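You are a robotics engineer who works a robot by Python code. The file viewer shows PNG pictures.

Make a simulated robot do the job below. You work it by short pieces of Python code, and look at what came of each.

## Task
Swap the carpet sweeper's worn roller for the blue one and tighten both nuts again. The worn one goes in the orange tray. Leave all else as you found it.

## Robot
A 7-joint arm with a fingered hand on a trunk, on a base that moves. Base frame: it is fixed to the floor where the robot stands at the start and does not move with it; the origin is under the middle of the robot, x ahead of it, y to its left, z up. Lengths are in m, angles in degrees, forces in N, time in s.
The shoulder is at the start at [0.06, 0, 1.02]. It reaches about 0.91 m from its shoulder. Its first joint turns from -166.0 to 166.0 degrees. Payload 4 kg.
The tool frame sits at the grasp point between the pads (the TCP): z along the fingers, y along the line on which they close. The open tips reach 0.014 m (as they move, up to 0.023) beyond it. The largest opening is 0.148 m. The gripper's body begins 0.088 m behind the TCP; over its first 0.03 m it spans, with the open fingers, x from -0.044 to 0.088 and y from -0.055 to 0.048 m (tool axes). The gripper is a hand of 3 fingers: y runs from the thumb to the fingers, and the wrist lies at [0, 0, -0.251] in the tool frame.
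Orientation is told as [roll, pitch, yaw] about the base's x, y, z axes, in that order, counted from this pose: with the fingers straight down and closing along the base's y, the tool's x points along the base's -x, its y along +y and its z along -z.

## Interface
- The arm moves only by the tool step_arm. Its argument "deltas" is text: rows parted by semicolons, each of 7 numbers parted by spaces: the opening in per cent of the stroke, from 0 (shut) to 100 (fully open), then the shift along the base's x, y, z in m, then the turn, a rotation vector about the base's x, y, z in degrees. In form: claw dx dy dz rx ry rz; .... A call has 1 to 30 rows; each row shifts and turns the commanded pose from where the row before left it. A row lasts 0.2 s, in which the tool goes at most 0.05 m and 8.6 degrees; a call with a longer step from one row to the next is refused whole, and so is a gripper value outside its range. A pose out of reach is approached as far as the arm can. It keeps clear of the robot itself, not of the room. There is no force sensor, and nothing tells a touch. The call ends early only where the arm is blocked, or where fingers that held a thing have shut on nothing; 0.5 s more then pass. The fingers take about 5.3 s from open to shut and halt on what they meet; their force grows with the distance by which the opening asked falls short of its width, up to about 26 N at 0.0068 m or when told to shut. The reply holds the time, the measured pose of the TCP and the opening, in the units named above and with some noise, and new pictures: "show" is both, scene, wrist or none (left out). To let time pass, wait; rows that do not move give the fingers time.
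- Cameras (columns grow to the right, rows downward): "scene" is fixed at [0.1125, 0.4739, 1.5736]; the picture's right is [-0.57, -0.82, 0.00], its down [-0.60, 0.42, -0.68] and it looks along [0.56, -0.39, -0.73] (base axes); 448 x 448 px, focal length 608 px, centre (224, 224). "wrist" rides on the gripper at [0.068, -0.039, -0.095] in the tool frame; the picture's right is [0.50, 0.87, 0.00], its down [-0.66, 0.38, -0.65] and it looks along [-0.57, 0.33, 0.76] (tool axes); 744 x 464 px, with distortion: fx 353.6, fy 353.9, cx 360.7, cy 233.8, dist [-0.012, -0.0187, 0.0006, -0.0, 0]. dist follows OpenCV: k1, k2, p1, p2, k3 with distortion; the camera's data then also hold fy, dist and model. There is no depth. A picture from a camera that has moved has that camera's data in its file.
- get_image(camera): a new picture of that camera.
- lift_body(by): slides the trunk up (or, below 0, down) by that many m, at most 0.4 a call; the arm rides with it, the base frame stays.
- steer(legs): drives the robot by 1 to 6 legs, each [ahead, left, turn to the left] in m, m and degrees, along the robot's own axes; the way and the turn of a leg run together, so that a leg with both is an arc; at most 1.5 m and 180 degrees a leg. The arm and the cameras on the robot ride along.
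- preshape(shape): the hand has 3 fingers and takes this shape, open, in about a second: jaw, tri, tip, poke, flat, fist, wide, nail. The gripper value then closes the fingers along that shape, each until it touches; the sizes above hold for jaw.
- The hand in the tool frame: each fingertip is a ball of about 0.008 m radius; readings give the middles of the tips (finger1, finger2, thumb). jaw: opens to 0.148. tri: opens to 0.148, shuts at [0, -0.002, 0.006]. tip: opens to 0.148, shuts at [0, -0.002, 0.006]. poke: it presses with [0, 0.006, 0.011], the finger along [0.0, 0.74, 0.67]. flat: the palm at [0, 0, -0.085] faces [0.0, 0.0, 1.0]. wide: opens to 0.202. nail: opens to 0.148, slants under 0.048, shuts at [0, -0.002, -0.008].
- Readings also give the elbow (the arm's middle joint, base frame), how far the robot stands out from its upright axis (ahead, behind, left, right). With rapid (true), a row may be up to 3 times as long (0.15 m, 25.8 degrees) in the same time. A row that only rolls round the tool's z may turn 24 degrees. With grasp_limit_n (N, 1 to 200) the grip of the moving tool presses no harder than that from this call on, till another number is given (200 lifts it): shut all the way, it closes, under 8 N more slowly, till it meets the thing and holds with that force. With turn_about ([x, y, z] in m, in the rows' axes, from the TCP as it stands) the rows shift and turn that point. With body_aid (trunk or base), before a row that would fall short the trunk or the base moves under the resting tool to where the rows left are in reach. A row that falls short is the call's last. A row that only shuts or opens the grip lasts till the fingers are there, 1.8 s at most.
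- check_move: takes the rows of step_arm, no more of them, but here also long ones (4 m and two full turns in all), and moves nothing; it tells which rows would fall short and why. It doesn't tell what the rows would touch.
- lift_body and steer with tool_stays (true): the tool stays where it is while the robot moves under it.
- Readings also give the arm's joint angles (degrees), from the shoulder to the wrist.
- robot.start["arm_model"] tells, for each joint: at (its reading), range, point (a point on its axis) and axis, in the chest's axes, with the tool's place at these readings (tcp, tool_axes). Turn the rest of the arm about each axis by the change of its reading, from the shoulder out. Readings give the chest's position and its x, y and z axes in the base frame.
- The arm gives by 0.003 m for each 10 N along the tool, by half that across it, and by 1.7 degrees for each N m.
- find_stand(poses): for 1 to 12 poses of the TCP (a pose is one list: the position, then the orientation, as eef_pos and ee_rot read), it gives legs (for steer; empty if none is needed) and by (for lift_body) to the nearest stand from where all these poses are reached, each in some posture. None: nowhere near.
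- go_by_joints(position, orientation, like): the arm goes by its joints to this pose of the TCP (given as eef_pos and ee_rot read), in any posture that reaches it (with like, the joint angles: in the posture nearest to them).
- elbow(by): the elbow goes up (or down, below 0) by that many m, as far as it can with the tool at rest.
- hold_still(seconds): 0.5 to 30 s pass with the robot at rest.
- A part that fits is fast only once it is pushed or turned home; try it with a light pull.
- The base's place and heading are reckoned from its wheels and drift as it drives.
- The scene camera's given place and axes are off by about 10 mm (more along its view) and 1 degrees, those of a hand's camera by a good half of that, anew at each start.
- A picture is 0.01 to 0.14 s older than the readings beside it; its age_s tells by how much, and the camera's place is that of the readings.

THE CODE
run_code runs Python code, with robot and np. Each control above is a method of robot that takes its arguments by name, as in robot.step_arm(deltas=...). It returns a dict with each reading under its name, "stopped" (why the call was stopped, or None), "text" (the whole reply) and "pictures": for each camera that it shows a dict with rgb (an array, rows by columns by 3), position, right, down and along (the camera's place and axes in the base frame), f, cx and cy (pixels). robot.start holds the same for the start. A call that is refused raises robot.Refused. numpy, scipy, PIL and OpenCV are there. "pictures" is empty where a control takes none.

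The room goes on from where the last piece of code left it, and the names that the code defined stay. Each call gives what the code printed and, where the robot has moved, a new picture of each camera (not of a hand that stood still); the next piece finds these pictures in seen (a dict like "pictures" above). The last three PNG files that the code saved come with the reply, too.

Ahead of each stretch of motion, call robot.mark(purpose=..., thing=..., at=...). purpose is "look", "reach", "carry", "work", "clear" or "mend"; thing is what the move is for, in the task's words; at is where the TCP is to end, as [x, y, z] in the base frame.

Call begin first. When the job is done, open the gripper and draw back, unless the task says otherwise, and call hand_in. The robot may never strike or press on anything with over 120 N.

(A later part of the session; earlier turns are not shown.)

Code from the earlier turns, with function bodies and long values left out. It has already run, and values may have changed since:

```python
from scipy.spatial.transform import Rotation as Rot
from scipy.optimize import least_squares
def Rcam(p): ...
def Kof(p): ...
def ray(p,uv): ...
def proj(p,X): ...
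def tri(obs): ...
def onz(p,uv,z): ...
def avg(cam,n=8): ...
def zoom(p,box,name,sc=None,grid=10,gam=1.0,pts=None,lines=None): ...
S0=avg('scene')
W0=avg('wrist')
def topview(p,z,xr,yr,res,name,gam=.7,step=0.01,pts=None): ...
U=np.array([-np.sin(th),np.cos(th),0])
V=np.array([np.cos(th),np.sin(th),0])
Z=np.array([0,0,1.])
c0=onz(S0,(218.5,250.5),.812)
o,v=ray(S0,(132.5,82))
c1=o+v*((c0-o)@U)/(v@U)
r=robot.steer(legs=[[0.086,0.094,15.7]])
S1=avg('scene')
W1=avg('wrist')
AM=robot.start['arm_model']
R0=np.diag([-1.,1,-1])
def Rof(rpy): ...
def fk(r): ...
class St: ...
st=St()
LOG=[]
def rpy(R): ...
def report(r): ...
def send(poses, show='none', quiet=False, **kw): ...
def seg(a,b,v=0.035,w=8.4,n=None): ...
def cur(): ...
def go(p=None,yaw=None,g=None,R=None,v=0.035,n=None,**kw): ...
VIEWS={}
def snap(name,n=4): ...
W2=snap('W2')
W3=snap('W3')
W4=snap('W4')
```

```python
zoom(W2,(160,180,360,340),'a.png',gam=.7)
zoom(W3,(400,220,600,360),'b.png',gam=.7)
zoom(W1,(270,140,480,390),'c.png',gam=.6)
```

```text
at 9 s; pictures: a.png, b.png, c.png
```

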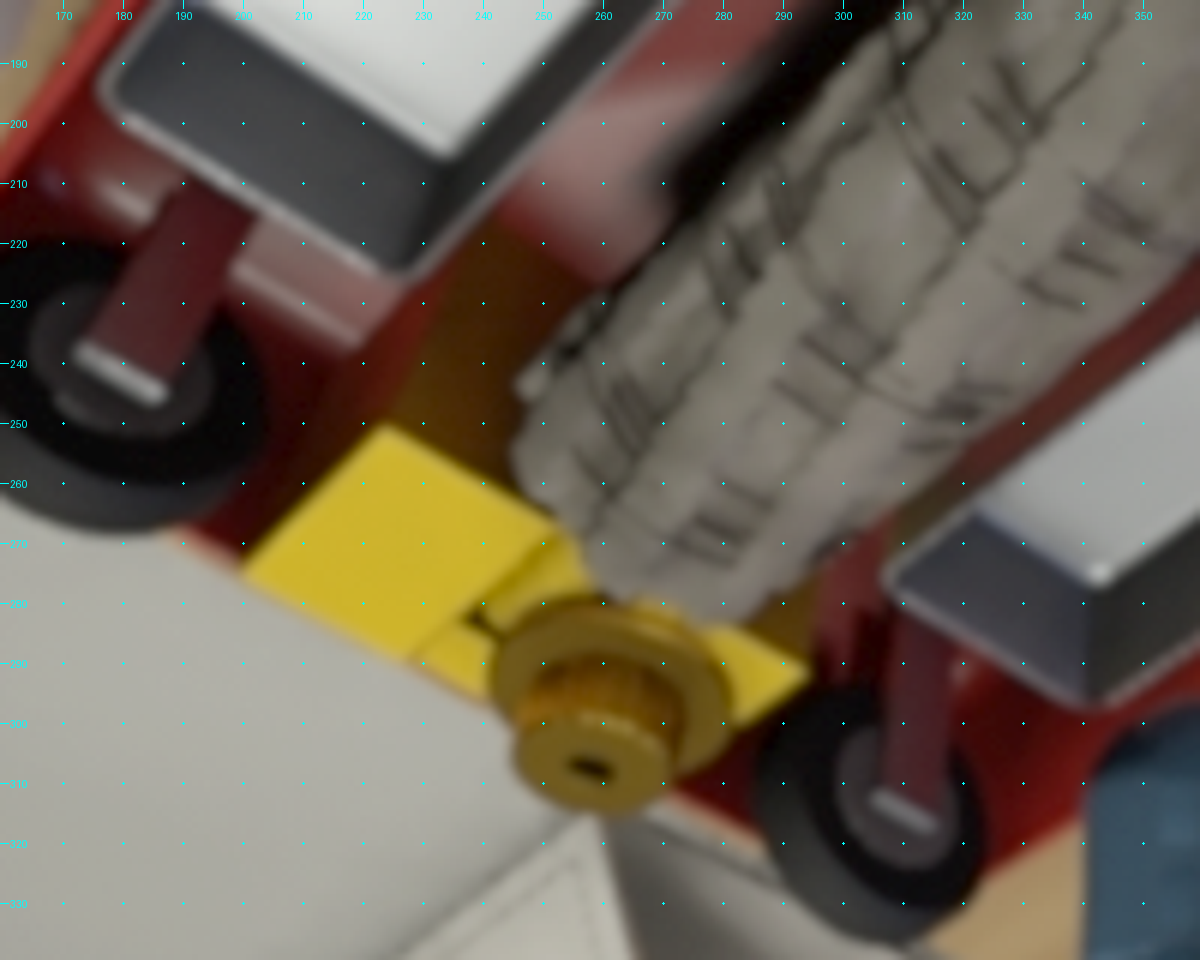

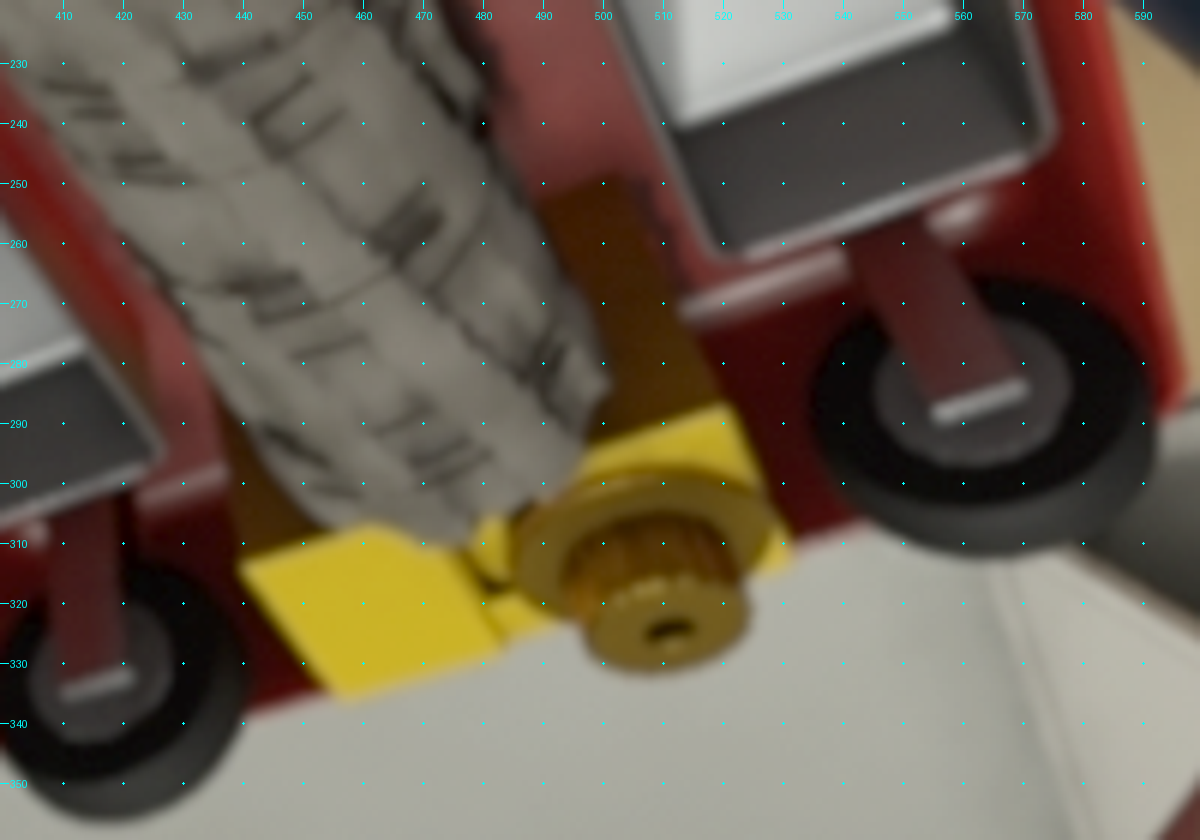

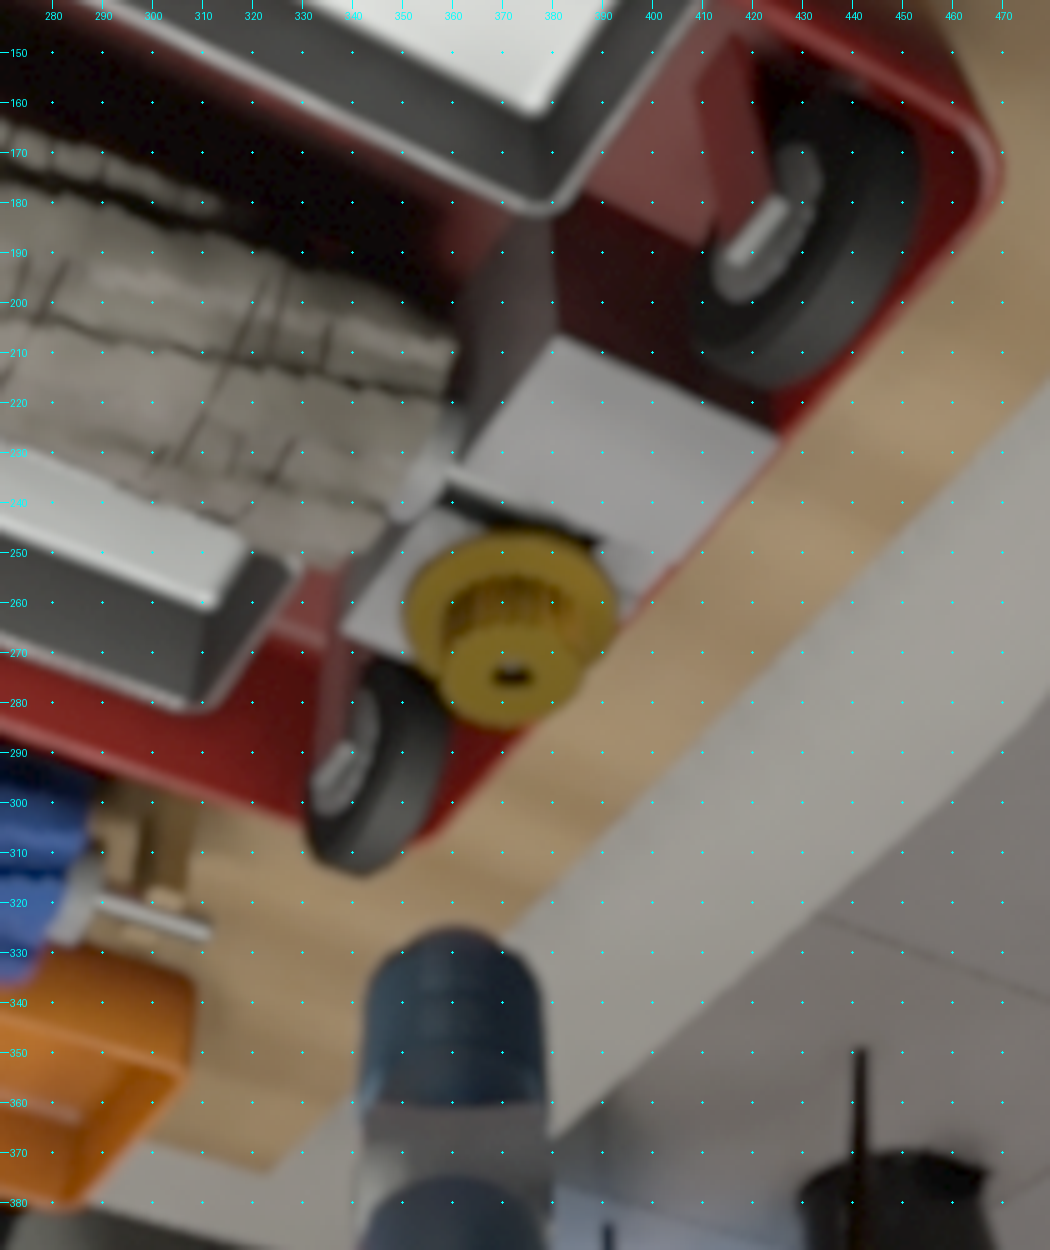

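```python
VIEWS['W0']=W0
OBS={
'nutG':{'S':(76.5,388.2),'W0':(561,356.5),'W1':(371.8,274.2),'W2':(472.3,136.6),'W3':(389.6,96.3),'W4':(361.6,126.8)},
'nutY':{'S':(196.2,275.7),'W2':(257.7,307.1),'W3':(511,324.8)},
'g_ni':{'S':(123.3,406),'W0':(564,310.5),'W1':(381,206.2),'W2':(381,92.2)},
'g_no':{'S':(97.2,432.3),'W0':(600,316),'W1':(426,227),'W2':(438,34),'W3':(287.5,105.5),'W4':(368.3,211.5)},
'g_fi':{'S':(83,372.5),'W0':(525,350.5),'W1':(337.2,265.3),'W3':(437,105),'W4':(395.5,48.7)},
'g_fo':{'S':(56.3,396.8),'W2':(511,126),'W3':(404.3,31),'W4':(305.2,91.3)},
'g_sn':{'W2':(414.5,128.2),'W3':(374.3,138.6)},
'g_sf':{'W3':(389.5,131.8),'S':(100,388)},
'y_ni':{'S':(214.8,312.2),'W0':(393.5,282.5),'W2':(223.5,250),'W3':(439.2,314)},
'y_no':{'S':(234.3,293.2),'W0':(347.5,274.5),'W2':(199.3,275.3),'W3':(456.5,336.8)},
'y_fi':{'S':(176,286),'W0':(372.5,329.5),'W2':(294.8,291.6),'W3':(520.5,286.4),'W1':(117.8,180)},
'y_fo':{'W0':(332,322.8),'W3':(532,313.3)},
'b_nr':{'S':(301,311.5),'W0':(289.5,157.5),'W2':(119,232.5)},
'b_nl':{'W1':(532.5,159.7),'W3':(147,43),'W4':(327,262)},
'b_fr':{'S':(105.5,191.8),'W0':(262,386.5),'W2':(398.5,380.5)},
'steel':{'S':(8.5,345),'W0':(493,385.5),'W1':(311.5,326),'W2':(564.3,225)},
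'wh_nr':{'S':(239.3,315.7),'W2':(179.5,241.8),'W3':(415.6,333.5),'W1':(107.7,28)},
'wh_fr':{'S':(166,268.3),'W2':(310,314.8),'W3':(562.6,286.2),'W1':(91,204)},
}
# nominal mount from readings
ms=[];mr=[]
for k,p in VIEWS.items():
    Rt=Rof(p['r']['ee_rot']);ms.append(Rt.T@(p['position']-np.array(p['r']['eef_pos'])));mr.append(Rt.T@Rcam(p))
    print(k,ms[-1],Rot.from_matrix(mr[-1]).as_rotvec(degrees=True))
MT0=np.mean(ms,0);MR0=Rot.from_matrix(mr).mean().as_matrix()
def toolprior(p):
    f,Rf=fk(p['r']);Rm=Rof(p['r']['ee_rot']);Rc=Rcam(p)@MR0.T
    R=Rot.from_matrix([Rm,Rc,Rf]).mean().as_matrix()
    return np.mean([f,p['r']['eef_pos'],p['position']-R@MT0],0),R
def mkcam(p,pos,R):
    q=dict(p);q['position']=pos;q['right'],q['down'],q['along']=R.T;return q
CAL={}
def bundle(verbose=True):
    vn=sorted({v for o in OBS.values() for v in o if v!='S'});pn=list(OBS)
    pri={v:toolprior(VIEWS[v]) for v in vn}
    X0=[tri([((S0 if v=='S' else VIEWS[v]),np.array(uv)) for v,uv in OBS[n].items()])[0] for n in pn]
    def cams(x):
        mt=MT0+x[:3];mR=Rot.from_rotvec(x[3:6]).as_matrix()@MR0
        C={'S':mkcam(S0,S0['position']+x[6:9],Rot.from_rotvec(x[9:12]).as_matrix()@Rcam(S0))}
        for i,v in enumerate(vn):
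            d=x[12+6*i:18+6*i];t=pri[v][0]+d[:3];R=Rot.from_rotvec(d[3:]).as_matrix()@pri[v][1]
            C[v]=mkcam(VIEWS[v],t+R@mt,R@mR);C[v]['tool']=(t,R)
        return C,mt,mR
    n0=12+6*len(vn)
    sig=np.r_[[.005]*3,[.012]*3,[.012]*3,[.02]*3,np.concatenate([np.r_[[.004,.004,.0006],[.002,.002,.008]] if v=='W0' else np.r_[[.0005]*3,[.0015]*3] for v in vn])]
    def res(x):
        C,_,_=cams(x);X=x[n0:].reshape(-1,3);out=[x[:n0]/sig]
        for v in C:
            idx=[i for i,n in enumerate(pn) if v in OBS[n]]
            out.append(((proj(C[v],X[idx])-np.array([OBS[pn[i]][v] for i in idx]))/(.35 if v=='S' else .5)).ravel())
        return np.concatenate(out)
    s=least_squares(res,np.r_[np.zeros(n0),np.ravel(X0)],loss='soft_l1',f_scale=2,x_scale=.001)
    C,mt,mR=cams(s.x);X=s.x[n0:].reshape(-1,3);sd=np.sqrt(np.diag(np.linalg.inv(s.jac.T@s.jac)))
    CAL.update(C=C,mt=mt,mR=mR,X=dict(zip(pn,X)))
    if verbose:
        print('cost',s.cost,'mount',mt,np.degrees(s.x[3:6]),'sd',sd[:3],np.degrees(sd[3:6]),'scene',s.x[6:9],np.degrees(s.x[9:12]))
        for i,v in enumerate(vn):print(v,s.x[12+6*i:15+6*i],np.degrees(s.x[15+6*i:18+6*i]).round(2),'tool',C[v]['tool'][0],rpy(C[v]['tool'][1]).round(2))
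        for i,n in enumerate(pn):print(n,X[i],'uv %.4f %.4f'%(X[i]@U,X[i]@V),'sd',sd[n0+3*i:n0+3*i+3],{v:round(float(np.linalg.norm(proj(C[v],X[i])[0]-uv)),1) for v,uv in OBS[n].items()})
bundle()
```

```text
W1 [ 0.0694 -0.0388 -0.0975] [-36.9828 -21.3867  57.2767]
W2 [ 0.0667 -0.0404 -0.0941] [-36.9109 -21.3461  57.3781]
W3 [ 0.0678 -0.0393 -0.096 ] [-36.9413 -21.4323  57.1765]
W4 [ 0.0667 -0.0398 -0.0937] [-36.8385 -21.4343  57.3099]
W0 [ 0.0673 -0.0373 -0.0941] [-36.9284 -21.3997  57.2023]
cost 34.938247996055566 mount [ 0.0593 -0.0353 -0.0972] [ 0.3011  0.4961 -0.416 ] sd [0.0008 0.0008 0.0049] [0.0845 0.1271 0.3449] scene [ 0.0064 -0.0065 -0.0138] [-0.0498 -0.5319  0.603 ]
W0 [0.0006 0.0008 0.    ] [ 0.02  0.04 -0.14] tool [0.3968 0.0922 0.9908] [ 0.01  0.04 -0.12]
W1 [-0.0003  0.0002  0.0002] [0.08 0.01 0.03] tool [0.4297 0.301  0.991 ] [ 0.03 -0.01 15.76]
W2 [ 0.0003 -0.0001  0.0004] [-0.09 -0.01 -0.01] tool [0.4743 0.3653 0.9853] [ -0.35  -0.05 -59.25]
W3 [-0.0004  0.     -0.0002] [ 0.03  0.01 -0.01] tool [0.5093 0.4086 0.9708] [  -0.06   -0.27 -134.26]
W4 [ 0.0003 -0.0001 -0.0005] [-0.01 -0.05  0.02] tool [0.518  0.4124 0.9349] [  0.    -0.05 142.8 ]
nutG [0.5241 0.4118 0.8868] uv 0.2514 0.6173 sd [0.0005 0.0005 0.0052] {'S': 0.2, 'W0': 1.0, 'W1': 0.1, 'W2': 0.7, 'W3': 0.3, 'W4': 0.3}
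nutY [0.5891 0.1974 0.8872] uv 0.0273 0.6207 sd [0.0014 0.0014 0.0052] {'S': 0.1, 'W2': 0.7, 'W3': 0.6}
g_ni [0.4799 0.374  0.8708] uv 0.2272 0.5644 sd [0.0004 0.0004 0.0052] {'S': 0.5, 'W0': 0.2, 'W1': 0.5, 'W2': 0.4}
g_no [0.4674 0.4146 0.8707] uv 0.2697 0.5635 sd [0.0005 0.0005 0.0052] {'S': 0.1, 'W0': 0.5, 'W1': 0.4, 'W2': 0.0, 'W3': 0.1, 'W4': 0.7}
g_fi [0.5494 0.3948 0.8708] uv 0.2281 0.6369 sd [0.0005 0.0005 0.0052] {'S': 0.4, 'W0': 0.8, 'W1': 0.5, 'W3': 1.0, 'W4': 0.3}
g_fo [0.537  0.4359 0.8713] uv 0.2710 0.6363 sd [0.0006 0.0007 0.0052] {'S': 0.2, 'W2': 0.2, 'W3': 0.3, 'W4': 0.5}
g_sn [0.5105 0.3827 0.8692] uv 0.2271 0.5962 sd [0.0004 0.0004 0.0053] {'W2': 0.4, 'W3': 0.4}
g_sf [0.5198 0.3851 0.8685] uv 0.2269 0.6058 sd [0.0005 0.0006 0.0053] {'W3': 0.7, 'S': 1.0}
y_ni [0.5312 0.2045 0.8711] uv 0.0501 0.5670 sd [0.0011 0.0012 0.0052] {'S': 0.3, 'W0': 0.4, 'W2': 0.1, 'W3': 0.2}
y_no [0.5439 0.1635 0.8704] uv 0.0072 0.5679 sd [0.0014 0.0015 0.0052] {'S': 0.2, 'W0': 0.4, 'W2': 0.3, 'W3': 0.5}
y_fi [0.6012 0.2256 0.871 ] uv 0.0511 0.6401 sd [0.0012 0.0012 0.0052] {'S': 0.5, 'W0': 0.7, 'W2': 0.1, 'W3': 0.2, 'W1': 0.3}
y_fo [0.6136 0.1844 0.8706] uv 0.0081 0.6406 sd [0.0015 0.0015 0.0053] {'W0': 0.2, 'W3': 0.2}
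b_nr [0.4932 0.0773 0.816 ] uv -0.0616 0.4955 sd [0.0018 0.002  0.0054] {'S': 0.1, 'W0': 0.1, 'W2': 0.1}
b_nl [0.3774 0.4588 0.8163] uv 0.3370 0.4892 sd [0.0012 0.001  0.0054] {'W1': 0.3, 'W3': 0.1, 'W4': 0.3}
b_fr [0.8933 0.1988 0.815 ] uv -0.0552 0.9135 sd [0.0036 0.0027 0.0057] {'S': 0.1, 'W0': 0.1, 'W2': 0.2}
steel [0.6584 0.458  0.8493] uv 0.2588 0.7592 sd [0.0015 0.0014 0.0054] {'S': 0.4, 'W0': 0.6, 'W1': 0.6, 'W2': 0.7}
wh_nr [0.5066 0.181  0.8728] uv 0.0343 0.5368 sd [0.0012 0.0013 0.0052] {'S': 0.2, 'W2': 0.0, 'W3': 0.3, 'W1': 0.0}
wh_fr [0.6349 0.2202 0.8731] uv 0.0367 0.6710 sd [0.0014 0.0013 0.0052] {'S': 0.6, 'W2': 0.7, 'W3': 0.2, 'W1': 0.4}
at 9 s; pictures: none, as the robot has not moved
```

```python
def toolcam(p): return mkcam(p,CAL['mt'],CAL['mR'])
def sph(cam,c,r,n=40):
    d=np.array(c)-cam['position'];L=np.linalg.norm(d);d/=L;a=np.cross(d,[0,0,1.]);a/=np.linalg.norm(a);b=np.cross(d,a)
    t=np.linspace(0,2*np.pi,n);cc=cam['position']+d*(L-r*r/L);rr=r*np.sqrt(1-r*r/L/L)
    return proj(cam,cc+rr*(np.outer(np.cos(t),a)+np.outer(np.sin(t),b)))
def circ(cam,c,r,ax=Z,n=60):
    ax=np.array(ax,float);a=np.cross(ax,[1,0.1,0.2]);a/=np.linalg.norm(a);b=np.cross(ax,a);t=np.linspace(0,2*np.pi,n)
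    return proj(cam,np.array(c)+r*(np.outer(np.cos(t),a)+np.outer(np.sin(t),b)))
def tips(p):
    T=np.array(p['r']['fingertips']);rr=np.hypot(T[:,0],T[:,1]).mean()
    return np.array([[.866*rr,.5*rr,.0059],[-.866*rr,.5*rr,.0059],[0,-rr,.0059]])
zoom(W4,(200,100,520,330),'a.png',gam=.6,lines=[sph(toolcam(W4),t,.009) for t in tips(W4)])
zoom(W2,(100,60,620,380),'b.png',gam=.6,sc=3,grid=20,lines=[sph(toolcam(W2),t,.009) for t in tips(W2)])
zoom(W0,(0,0,744,400),'c.png',gam=.6,sc=2,grid=20,lines=[sph(toolcam(W0),t,.009) for t in tips(W0)])
```

```text
at 9 s; pictures: a.png, b.png, c.png
```

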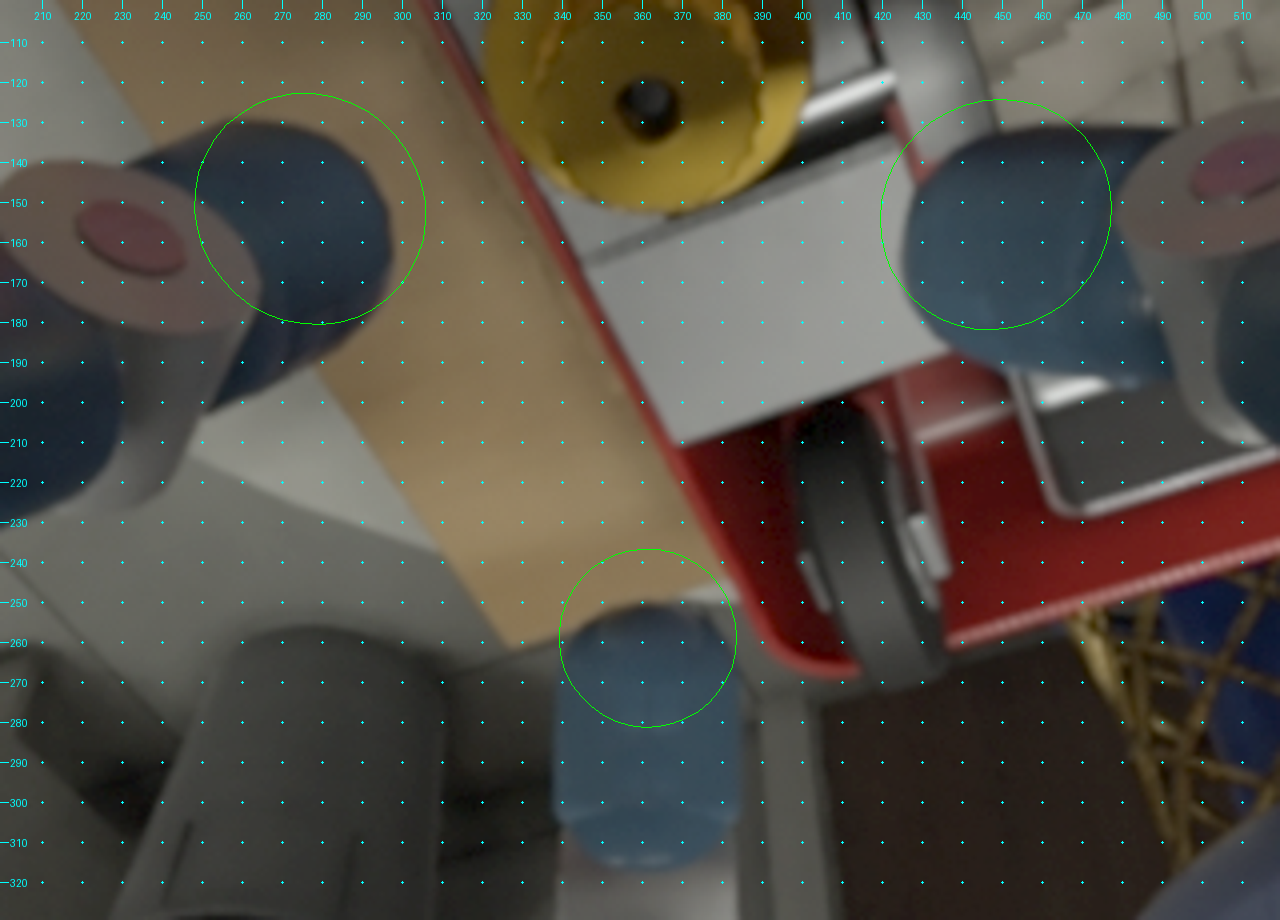

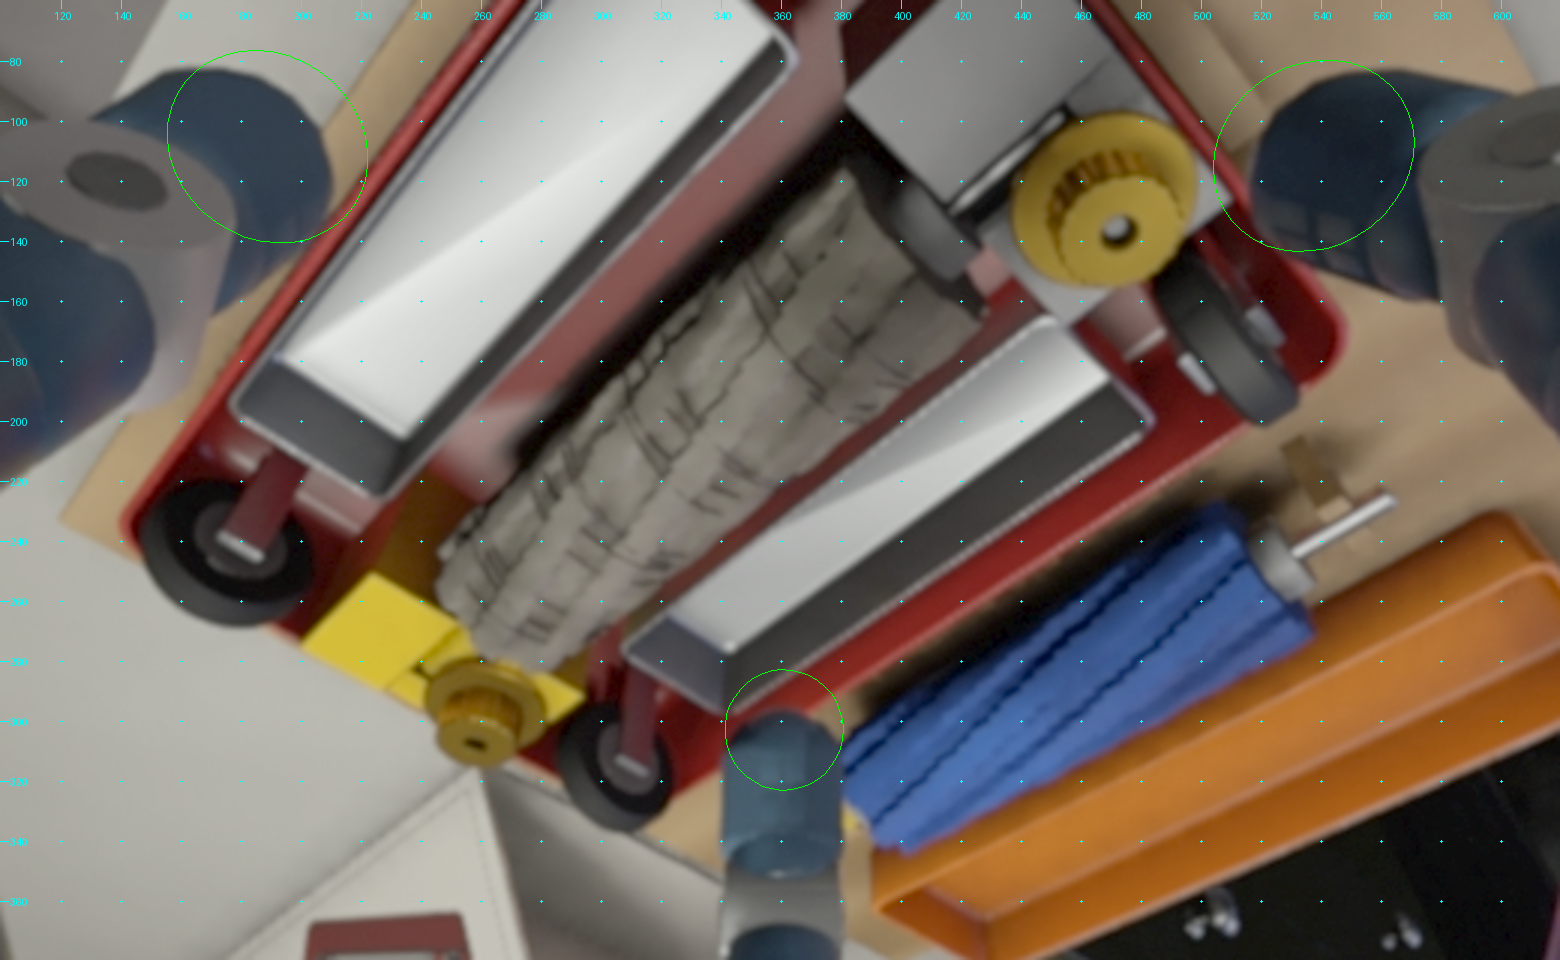

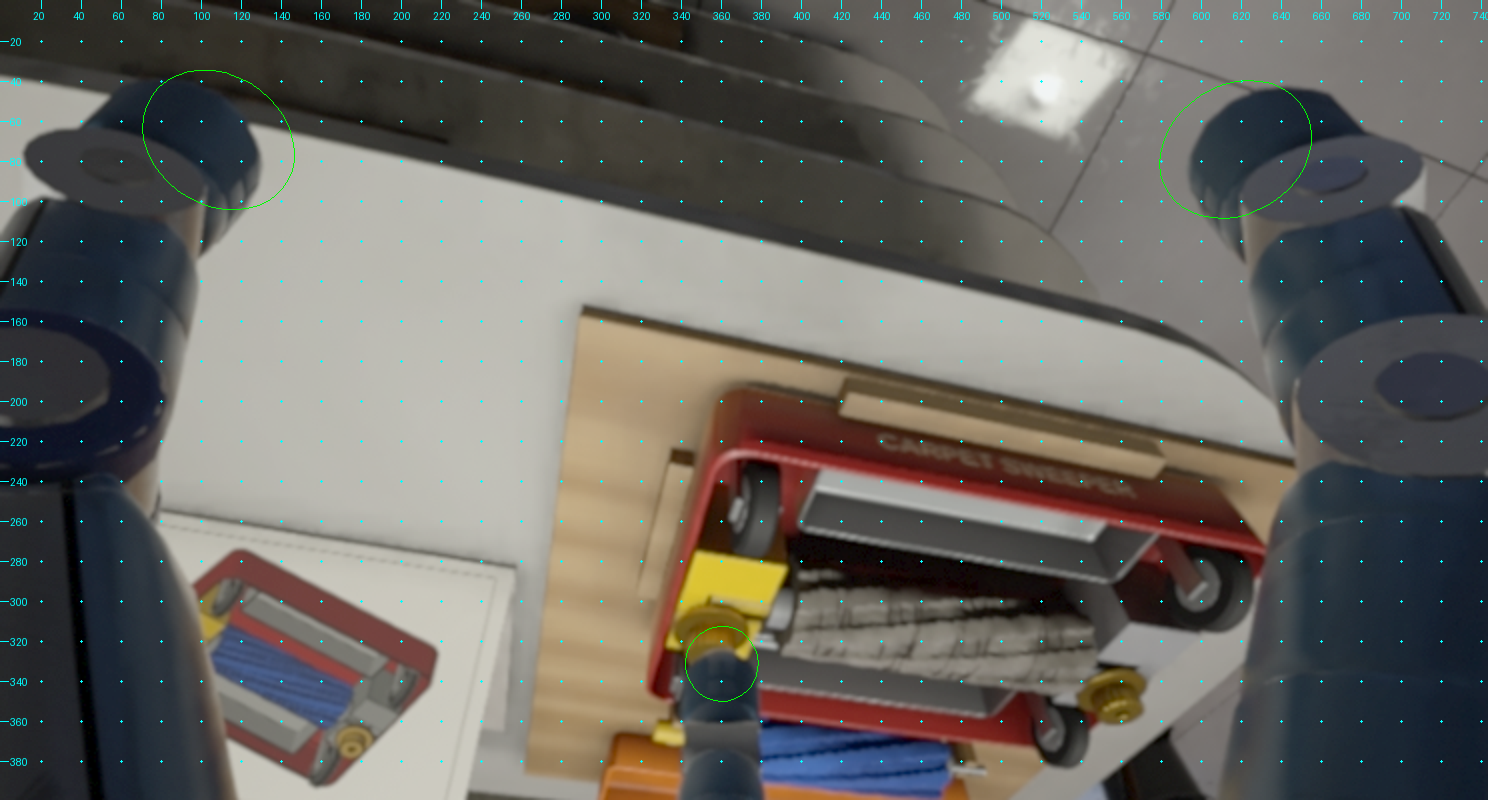

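```python
SIL={'W4':{2:[(297.7,162),(294,146),(285,136),(275,131.5),(293,177)],0:[(425.5,164),(428,149),(436,139),(448,133),(428,177)],1:[(361,250.5),(350,253),(372,253.5),(341.5,261),(381,262)]},
'W2':{2:[(209.7,120),(206,104),(196,91),(180,84.5)],0:[(516.5,123),(520,105),(531,92),(546,85)],1:[(360,296.5),(350,299),(371,300)]},
'W0':{2:[(129.5,80),(124,62),(108,45)],0:[(594,85),(599,66),(615,51)],1:[(360.5,324.7),(350,328),(371,328)]}}
def rs(x,fix=None):
    out=[]
    for v,d in SIL.items():
        cam=mkcam(VIEWS[v],CAL['mt']+x[:3],CAL['mR']);T=tips(VIEWS[v])
        for i,L in d.items():
            for uv in L:
                o,w=ray(cam,uv);out.append((np.linalg.norm(np.cross(T[i]-o,w))-x[3])/.0003)
    return np.r_[out,x[:2]/.0008]
s=least_squares(rs,[0,0,.005,.009],x_scale=.001);print(s.x,CAL['mt']+s.x[:3],s.fun.round(1),np.sqrt(np.diag(np.linalg.inv(s.jac.T@s.jac))))
C=CAL['C'];X=CAL['X']
# scene camera check on tips
for nm,W,S in (('a',W0,S0),('b',W1,S1)):
    t,R=C['W0' if W is W0 else 'W1']['tool'];cs=dict(C['S']);cs['rgb']=S['rgb'];cs['position']=cs['position']-np.array([0,0,s.x[2]])
    L=[sph(cs,t+R@q,.009) for q in tips(W)]
    zoom(cs,(270,220,440,370) if W is W0 else (90,290,260,440),nm+'.png',gam=.6,lines=L)
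```

```text
[-0.0009  0.0009  0.0073  0.0082] [ 0.0585 -0.0345 -0.0898] [-1.4 -0.7  0.1  0.7 -0.6 -1.  -0.1  0.3  0.8  0.6 -2.3 -1.6 -1.6 -0.1  0.9  0.3  0.1  0.5 -0.5 -1.6 -0.6  0.6  1.6 -2.  -1.  -1.5  0.9  0.7  1.3
  1.4  1.9  1.2  0.7  0.4  1.8 -1.1  1.1] [0.0001 0.0001 0.0003 0.0001]
at 9 s; pictures: a.png, b.png
```

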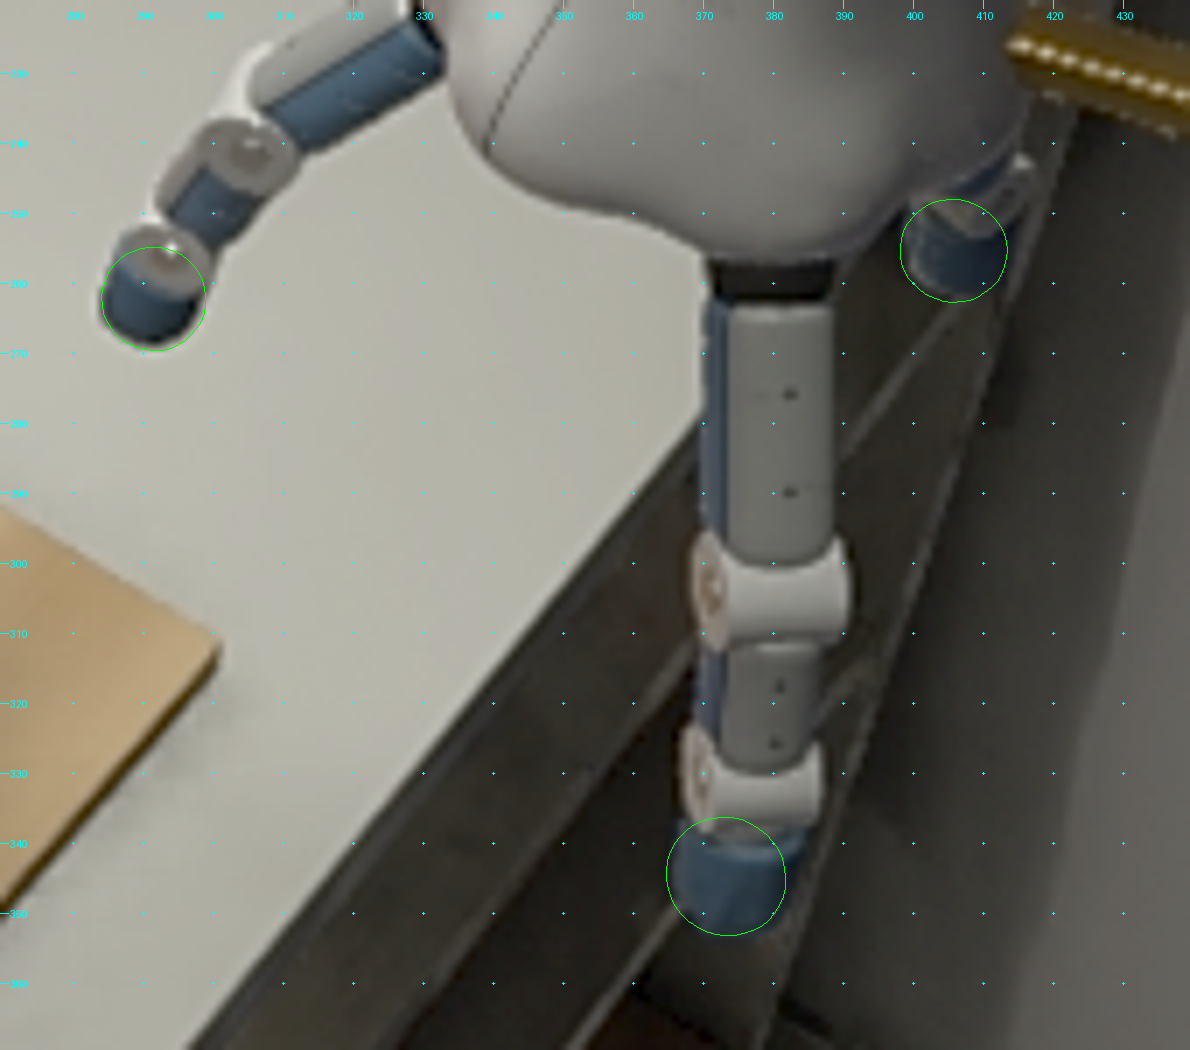

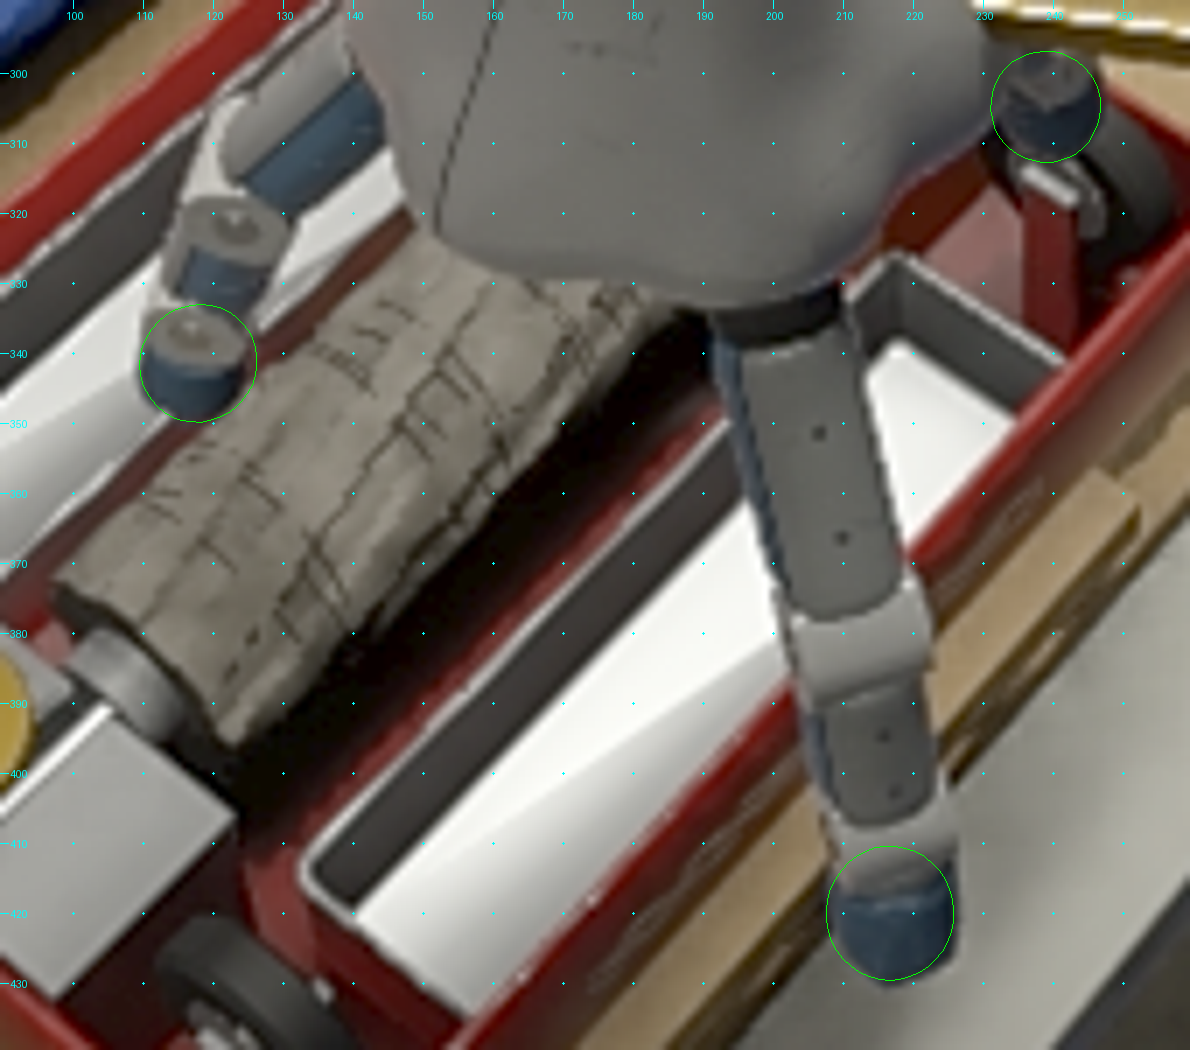

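```python
def bundle(verbose=True):
    vn=sorted({v for o in OBS.values() for v in o if v!='S'});pn=list(OBS)
    pri={v:toolprior(VIEWS[v]) for v in vn}
    X0=[tri([((S0 if v=='S' else VIEWS[v]),np.array(uv)) for v,uv in OBS[n].items()])[0] for n in pn]
    idc=mkcam(W0,np.zeros(3),np.eye(3))
    SW=np.array([ray(idc,uv)[1] for v,d in SIL.items() for i,L in d.items() for uv in L]);ST=np.array([tips(VIEWS[v])[i] for v,d in SIL.items() for i,L in d.items() for uv in L])
    def cams(x):
        mt=MT0+x[:3];mR=Rot.from_rotvec(x[3:6]).as_matrix()@MR0
        C={'S':mkcam(S0,S0['position']+x[6:9],Rot.from_rotvec(x[9:12]).as_matrix()@Rcam(S0))}
        for i,v in enumerate(vn):
            d=x[12+6*i:18+6*i];t=pri[v][0]+d[:3];R=Rot.from_rotvec(d[3:]).as_matrix()@pri[v][1]
            C[v]=mkcam(VIEWS[v],t+R@mt,R@mR);C[v]['tool']=(t,R)
        return C,mt,mR
    n0=12+6*len(vn)
    sig=np.r_[[.006]*3,[.012]*3,[.015]*3,[.02]*3,np.concatenate([np.r_[[.004,.004,.0006],[.002,.002,.008]] if v=='W0' else np.r_[[.0005]*3,[.0012]*3] for v in vn])]
    def res(x):
        C,mt,mR=cams(x);X=x[n0:].reshape(-1,3);out=[x[:n0]/sig]
        out.append((np.linalg.norm(np.cross(ST-mt,SW@mR.T),axis=1)-.0082)/.0008)
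        for v in C:
            idx=[i for i,n in enumerate(pn) if v in OBS[n]]
            out.append(((proj(C[v],X[idx])-np.array([OBS[pn[i]][v] for i in idx]))/(.35 if v=='S' else .5)).ravel())
        return np.concatenate(out)
    s=least_squares(res,np.r_[np.zeros(n0),np.ravel(X0)],loss='soft_l1',f_scale=2,x_scale=.001)
    C,mt,mR=cams(s.x);X=s.x[n0:].reshape(-1,3);sd=np.sqrt(np.diag(np.linalg.inv(s.jac.T@s.jac)))
    CAL.update(C=C,mt=mt,mR=mR,X=dict(zip(pn,X)))
    if verbose:
        print('cost',s.cost,'mount',mt,np.degrees(s.x[3:6]),'sd',sd[:3],np.degrees(sd[3:6]),'scene',s.x[6:9],np.degrees(s.x[9:12]))
        for i,v in enumerate(vn):print(v,s.x[12+6*i:15+6*i],np.degrees(s.x[15+6*i:18+6*i]).round(2),'tool',C[v]['tool'][0],rpy(C[v]['tool'][1]).round(2),'-cmd',C[v]['tool'][0]-VIEWS[v].get('cmd_p',0))
        for i,n in enumerate(pn):print(n,X[i],'uv %.4f %.4f'%(X[i]@U,X[i]@V),'sd',sd[n0+3*i:n0+3*i+3],{v:round(float(np.linalg.norm(proj(C[v],X[i])[0]-uv)),1) for v,uv in OBS[n].items()})
    return C,CAL['X']
C,X=bundle()
def nutlines(c,n,rk=.012,rf=.019,h=.013):
    return [circ(c,n,rk),circ(c,n,.0035),circ(c,n-h*Z,rf),circ(c,n-h*Z,rk)]
zoom(C['W2'],(420,80,520,180),'a.png',gam=.7,lines=nutlines(C['W2'],X['nutG']))
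zoom(C['W2'],(220,260,300,330),'b.png',gam=.7,lines=nutlines(C['W2'],X['nutY']))
zoom(C['W3'],(470,255,610,345),'c.png',gam=.7,lines=nutlines(C['W3'],X['nutY'])+[circ(C['W3'],X['wh_fr']-.004*U-.006*Z,.022,U),circ(C['W3'],X['wh_fr']-.016*U-.006*Z,.022,U)])
```

```text
cost 39.07920513308957 mount [ 0.0586 -0.0345 -0.0901] [ 0.3177  0.5221 -0.3298] sd [0.0004 0.0003 0.0005] [0.0766 0.1137 0.1724] scene [ 0.0095 -0.0071 -0.0242] [-0.0228 -0.5144  0.5252]
W0 [0.0007 0.0025 0.0001] [ 0.03  0.05 -0.14] tool [0.3968 0.0938 0.9908] [ 0.02  0.04 -0.12] -cmd [0.3968 0.0938 0.9908]
W1 [-0.0001  0.0003  0.0002] [0.06 0.   0.01] tool [0.4299 0.3011 0.991 ] [ 0.01 -0.02 15.75] -cmd [0.0001 0.0003 0.0002]
W2 [ 0.0001 -0.0002  0.0004] [-0.06 -0.   -0.01] tool [0.474  0.3653 0.9853] [ -0.35  -0.03 -59.24] -cmd [-0.001   0.0003  0.0003]
W3 [-0.0006  0.0001 -0.0002] [ 0.02  0.01 -0.01] tool [0.5092 0.4087 0.9709] [  -0.05   -0.28 -134.25] -cmd [-0.0008 -0.0013  0.0009]
W4 [ 0.0006 -0.0003 -0.0005] [-0.01 -0.04  0.01] tool [0.5183 0.4122 0.9349] [  0.01  -0.07 142.8 ] -cmd [-0.0007 -0.0008 -0.0001]
nutG [0.5239 0.4114 0.8811] uv 0.2510 0.6170 sd [0.0004 0.0004 0.0008] {'S': 0.2, 'W0': 0.9, 'W1': 0.2, 'W2': 0.6, 'W3': 0.3, 'W4': 0.3}
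nutY [0.5882 0.1984 0.8814] uv 0.0286 0.6201 sd [0.0009 0.0011 0.0011] {'S': 0.1, 'W2': 0.7, 'W3': 0.6}
g_ni [0.4801 0.3739 0.8653] uv 0.2271 0.5645 sd [0.0004 0.0004 0.0009] {'S': 0.5, 'W0': 0.3, 'W1': 0.5, 'W2': 0.4}
g_no [0.4677 0.4142 0.8651] uv 0.2693 0.5637 sd [0.0004 0.0004 0.0008] {'S': 0.1, 'W0': 0.5, 'W1': 0.3, 'W2': 0.0, 'W3': 0.1, 'W4': 0.7}
g_fi [0.549  0.3945 0.8653] uv 0.2279 0.6364 sd [0.0004 0.0004 0.0009] {'S': 0.4, 'W0': 0.9, 'W1': 0.4, 'W3': 0.8, 'W4': 0.2}
g_fo [0.5368 0.4353 0.8658] uv 0.2705 0.6359 sd [0.0004 0.0004 0.0009] {'S': 0.2, 'W2': 0.2, 'W3': 0.3, 'W4': 0.6}
g_sn [0.5104 0.3825 0.8637] uv 0.2269 0.5961 sd [0.0004 0.0004 0.0011] {'W2': 0.4, 'W3': 0.4}
g_sf [0.5197 0.3848 0.863 ] uv 0.2267 0.6056 sd [0.0005 0.0005 0.0013] {'W3': 0.7, 'S': 1.0}
y_ni [0.5307 0.2056 0.8655] uv 0.0513 0.5668 sd [0.0007 0.0008 0.001 ] {'S': 0.3, 'W0': 0.4, 'W2': 0.1, 'W3': 0.1}
y_no [0.5433 0.1649 0.8647] uv 0.0087 0.5677 sd [0.0008 0.001  0.001 ] {'S': 0.2, 'W0': 0.4, 'W2': 0.3, 'W3': 0.5}
y_fi [0.6003 0.2264 0.8653] uv 0.0522 0.6394 sd [0.0008 0.0008 0.001 ] {'S': 0.5, 'W0': 0.7, 'W2': 0.1, 'W3': 0.2, 'W1': 0.2}
y_fo [0.6125 0.1855 0.8649] uv 0.0095 0.6399 sd [0.0009 0.001  0.0011] {'W0': 0.3, 'W3': 0.2}
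b_nr [0.4929 0.0794 0.8107] uv -0.0595 0.4957 sd [0.001  0.0013 0.0014] {'S': 0.1, 'W0': 0.1, 'W2': 0.1}
b_nl [0.3784 0.4582 0.8111] uv 0.3362 0.4900 sd [0.0007 0.0006 0.0012] {'W1': 0.2, 'W3': 0.0, 'W4': 0.2}
b_fr [0.8904 0.1994 0.8094] uv -0.0538 0.9108 sd [0.0026 0.0016 0.002 ] {'S': 0.1, 'W0': 0.1, 'W2': 0.2}
steel [0.6574 0.4571 0.8438] uv 0.2582 0.7580 sd [0.0012 0.0008 0.0014] {'S': 0.4, 'W0': 0.6, 'W1': 0.7, 'W2': 0.7}
wh_nr [0.5063 0.1822 0.8671] uv 0.0356 0.5369 sd [0.0007 0.0008 0.001 ] {'S': 0.2, 'W2': 0.0, 'W3': 0.4, 'W1': 0.1}
wh_fr [0.6337 0.221  0.8674] uv 0.0378 0.6700 sd [0.0009 0.0009 0.001 ] {'S': 0.6, 'W2': 0.7, 'W3': 0.2, 'W1': 0.4}
at 9 s; pictures: a.png, b.png, c.png
```

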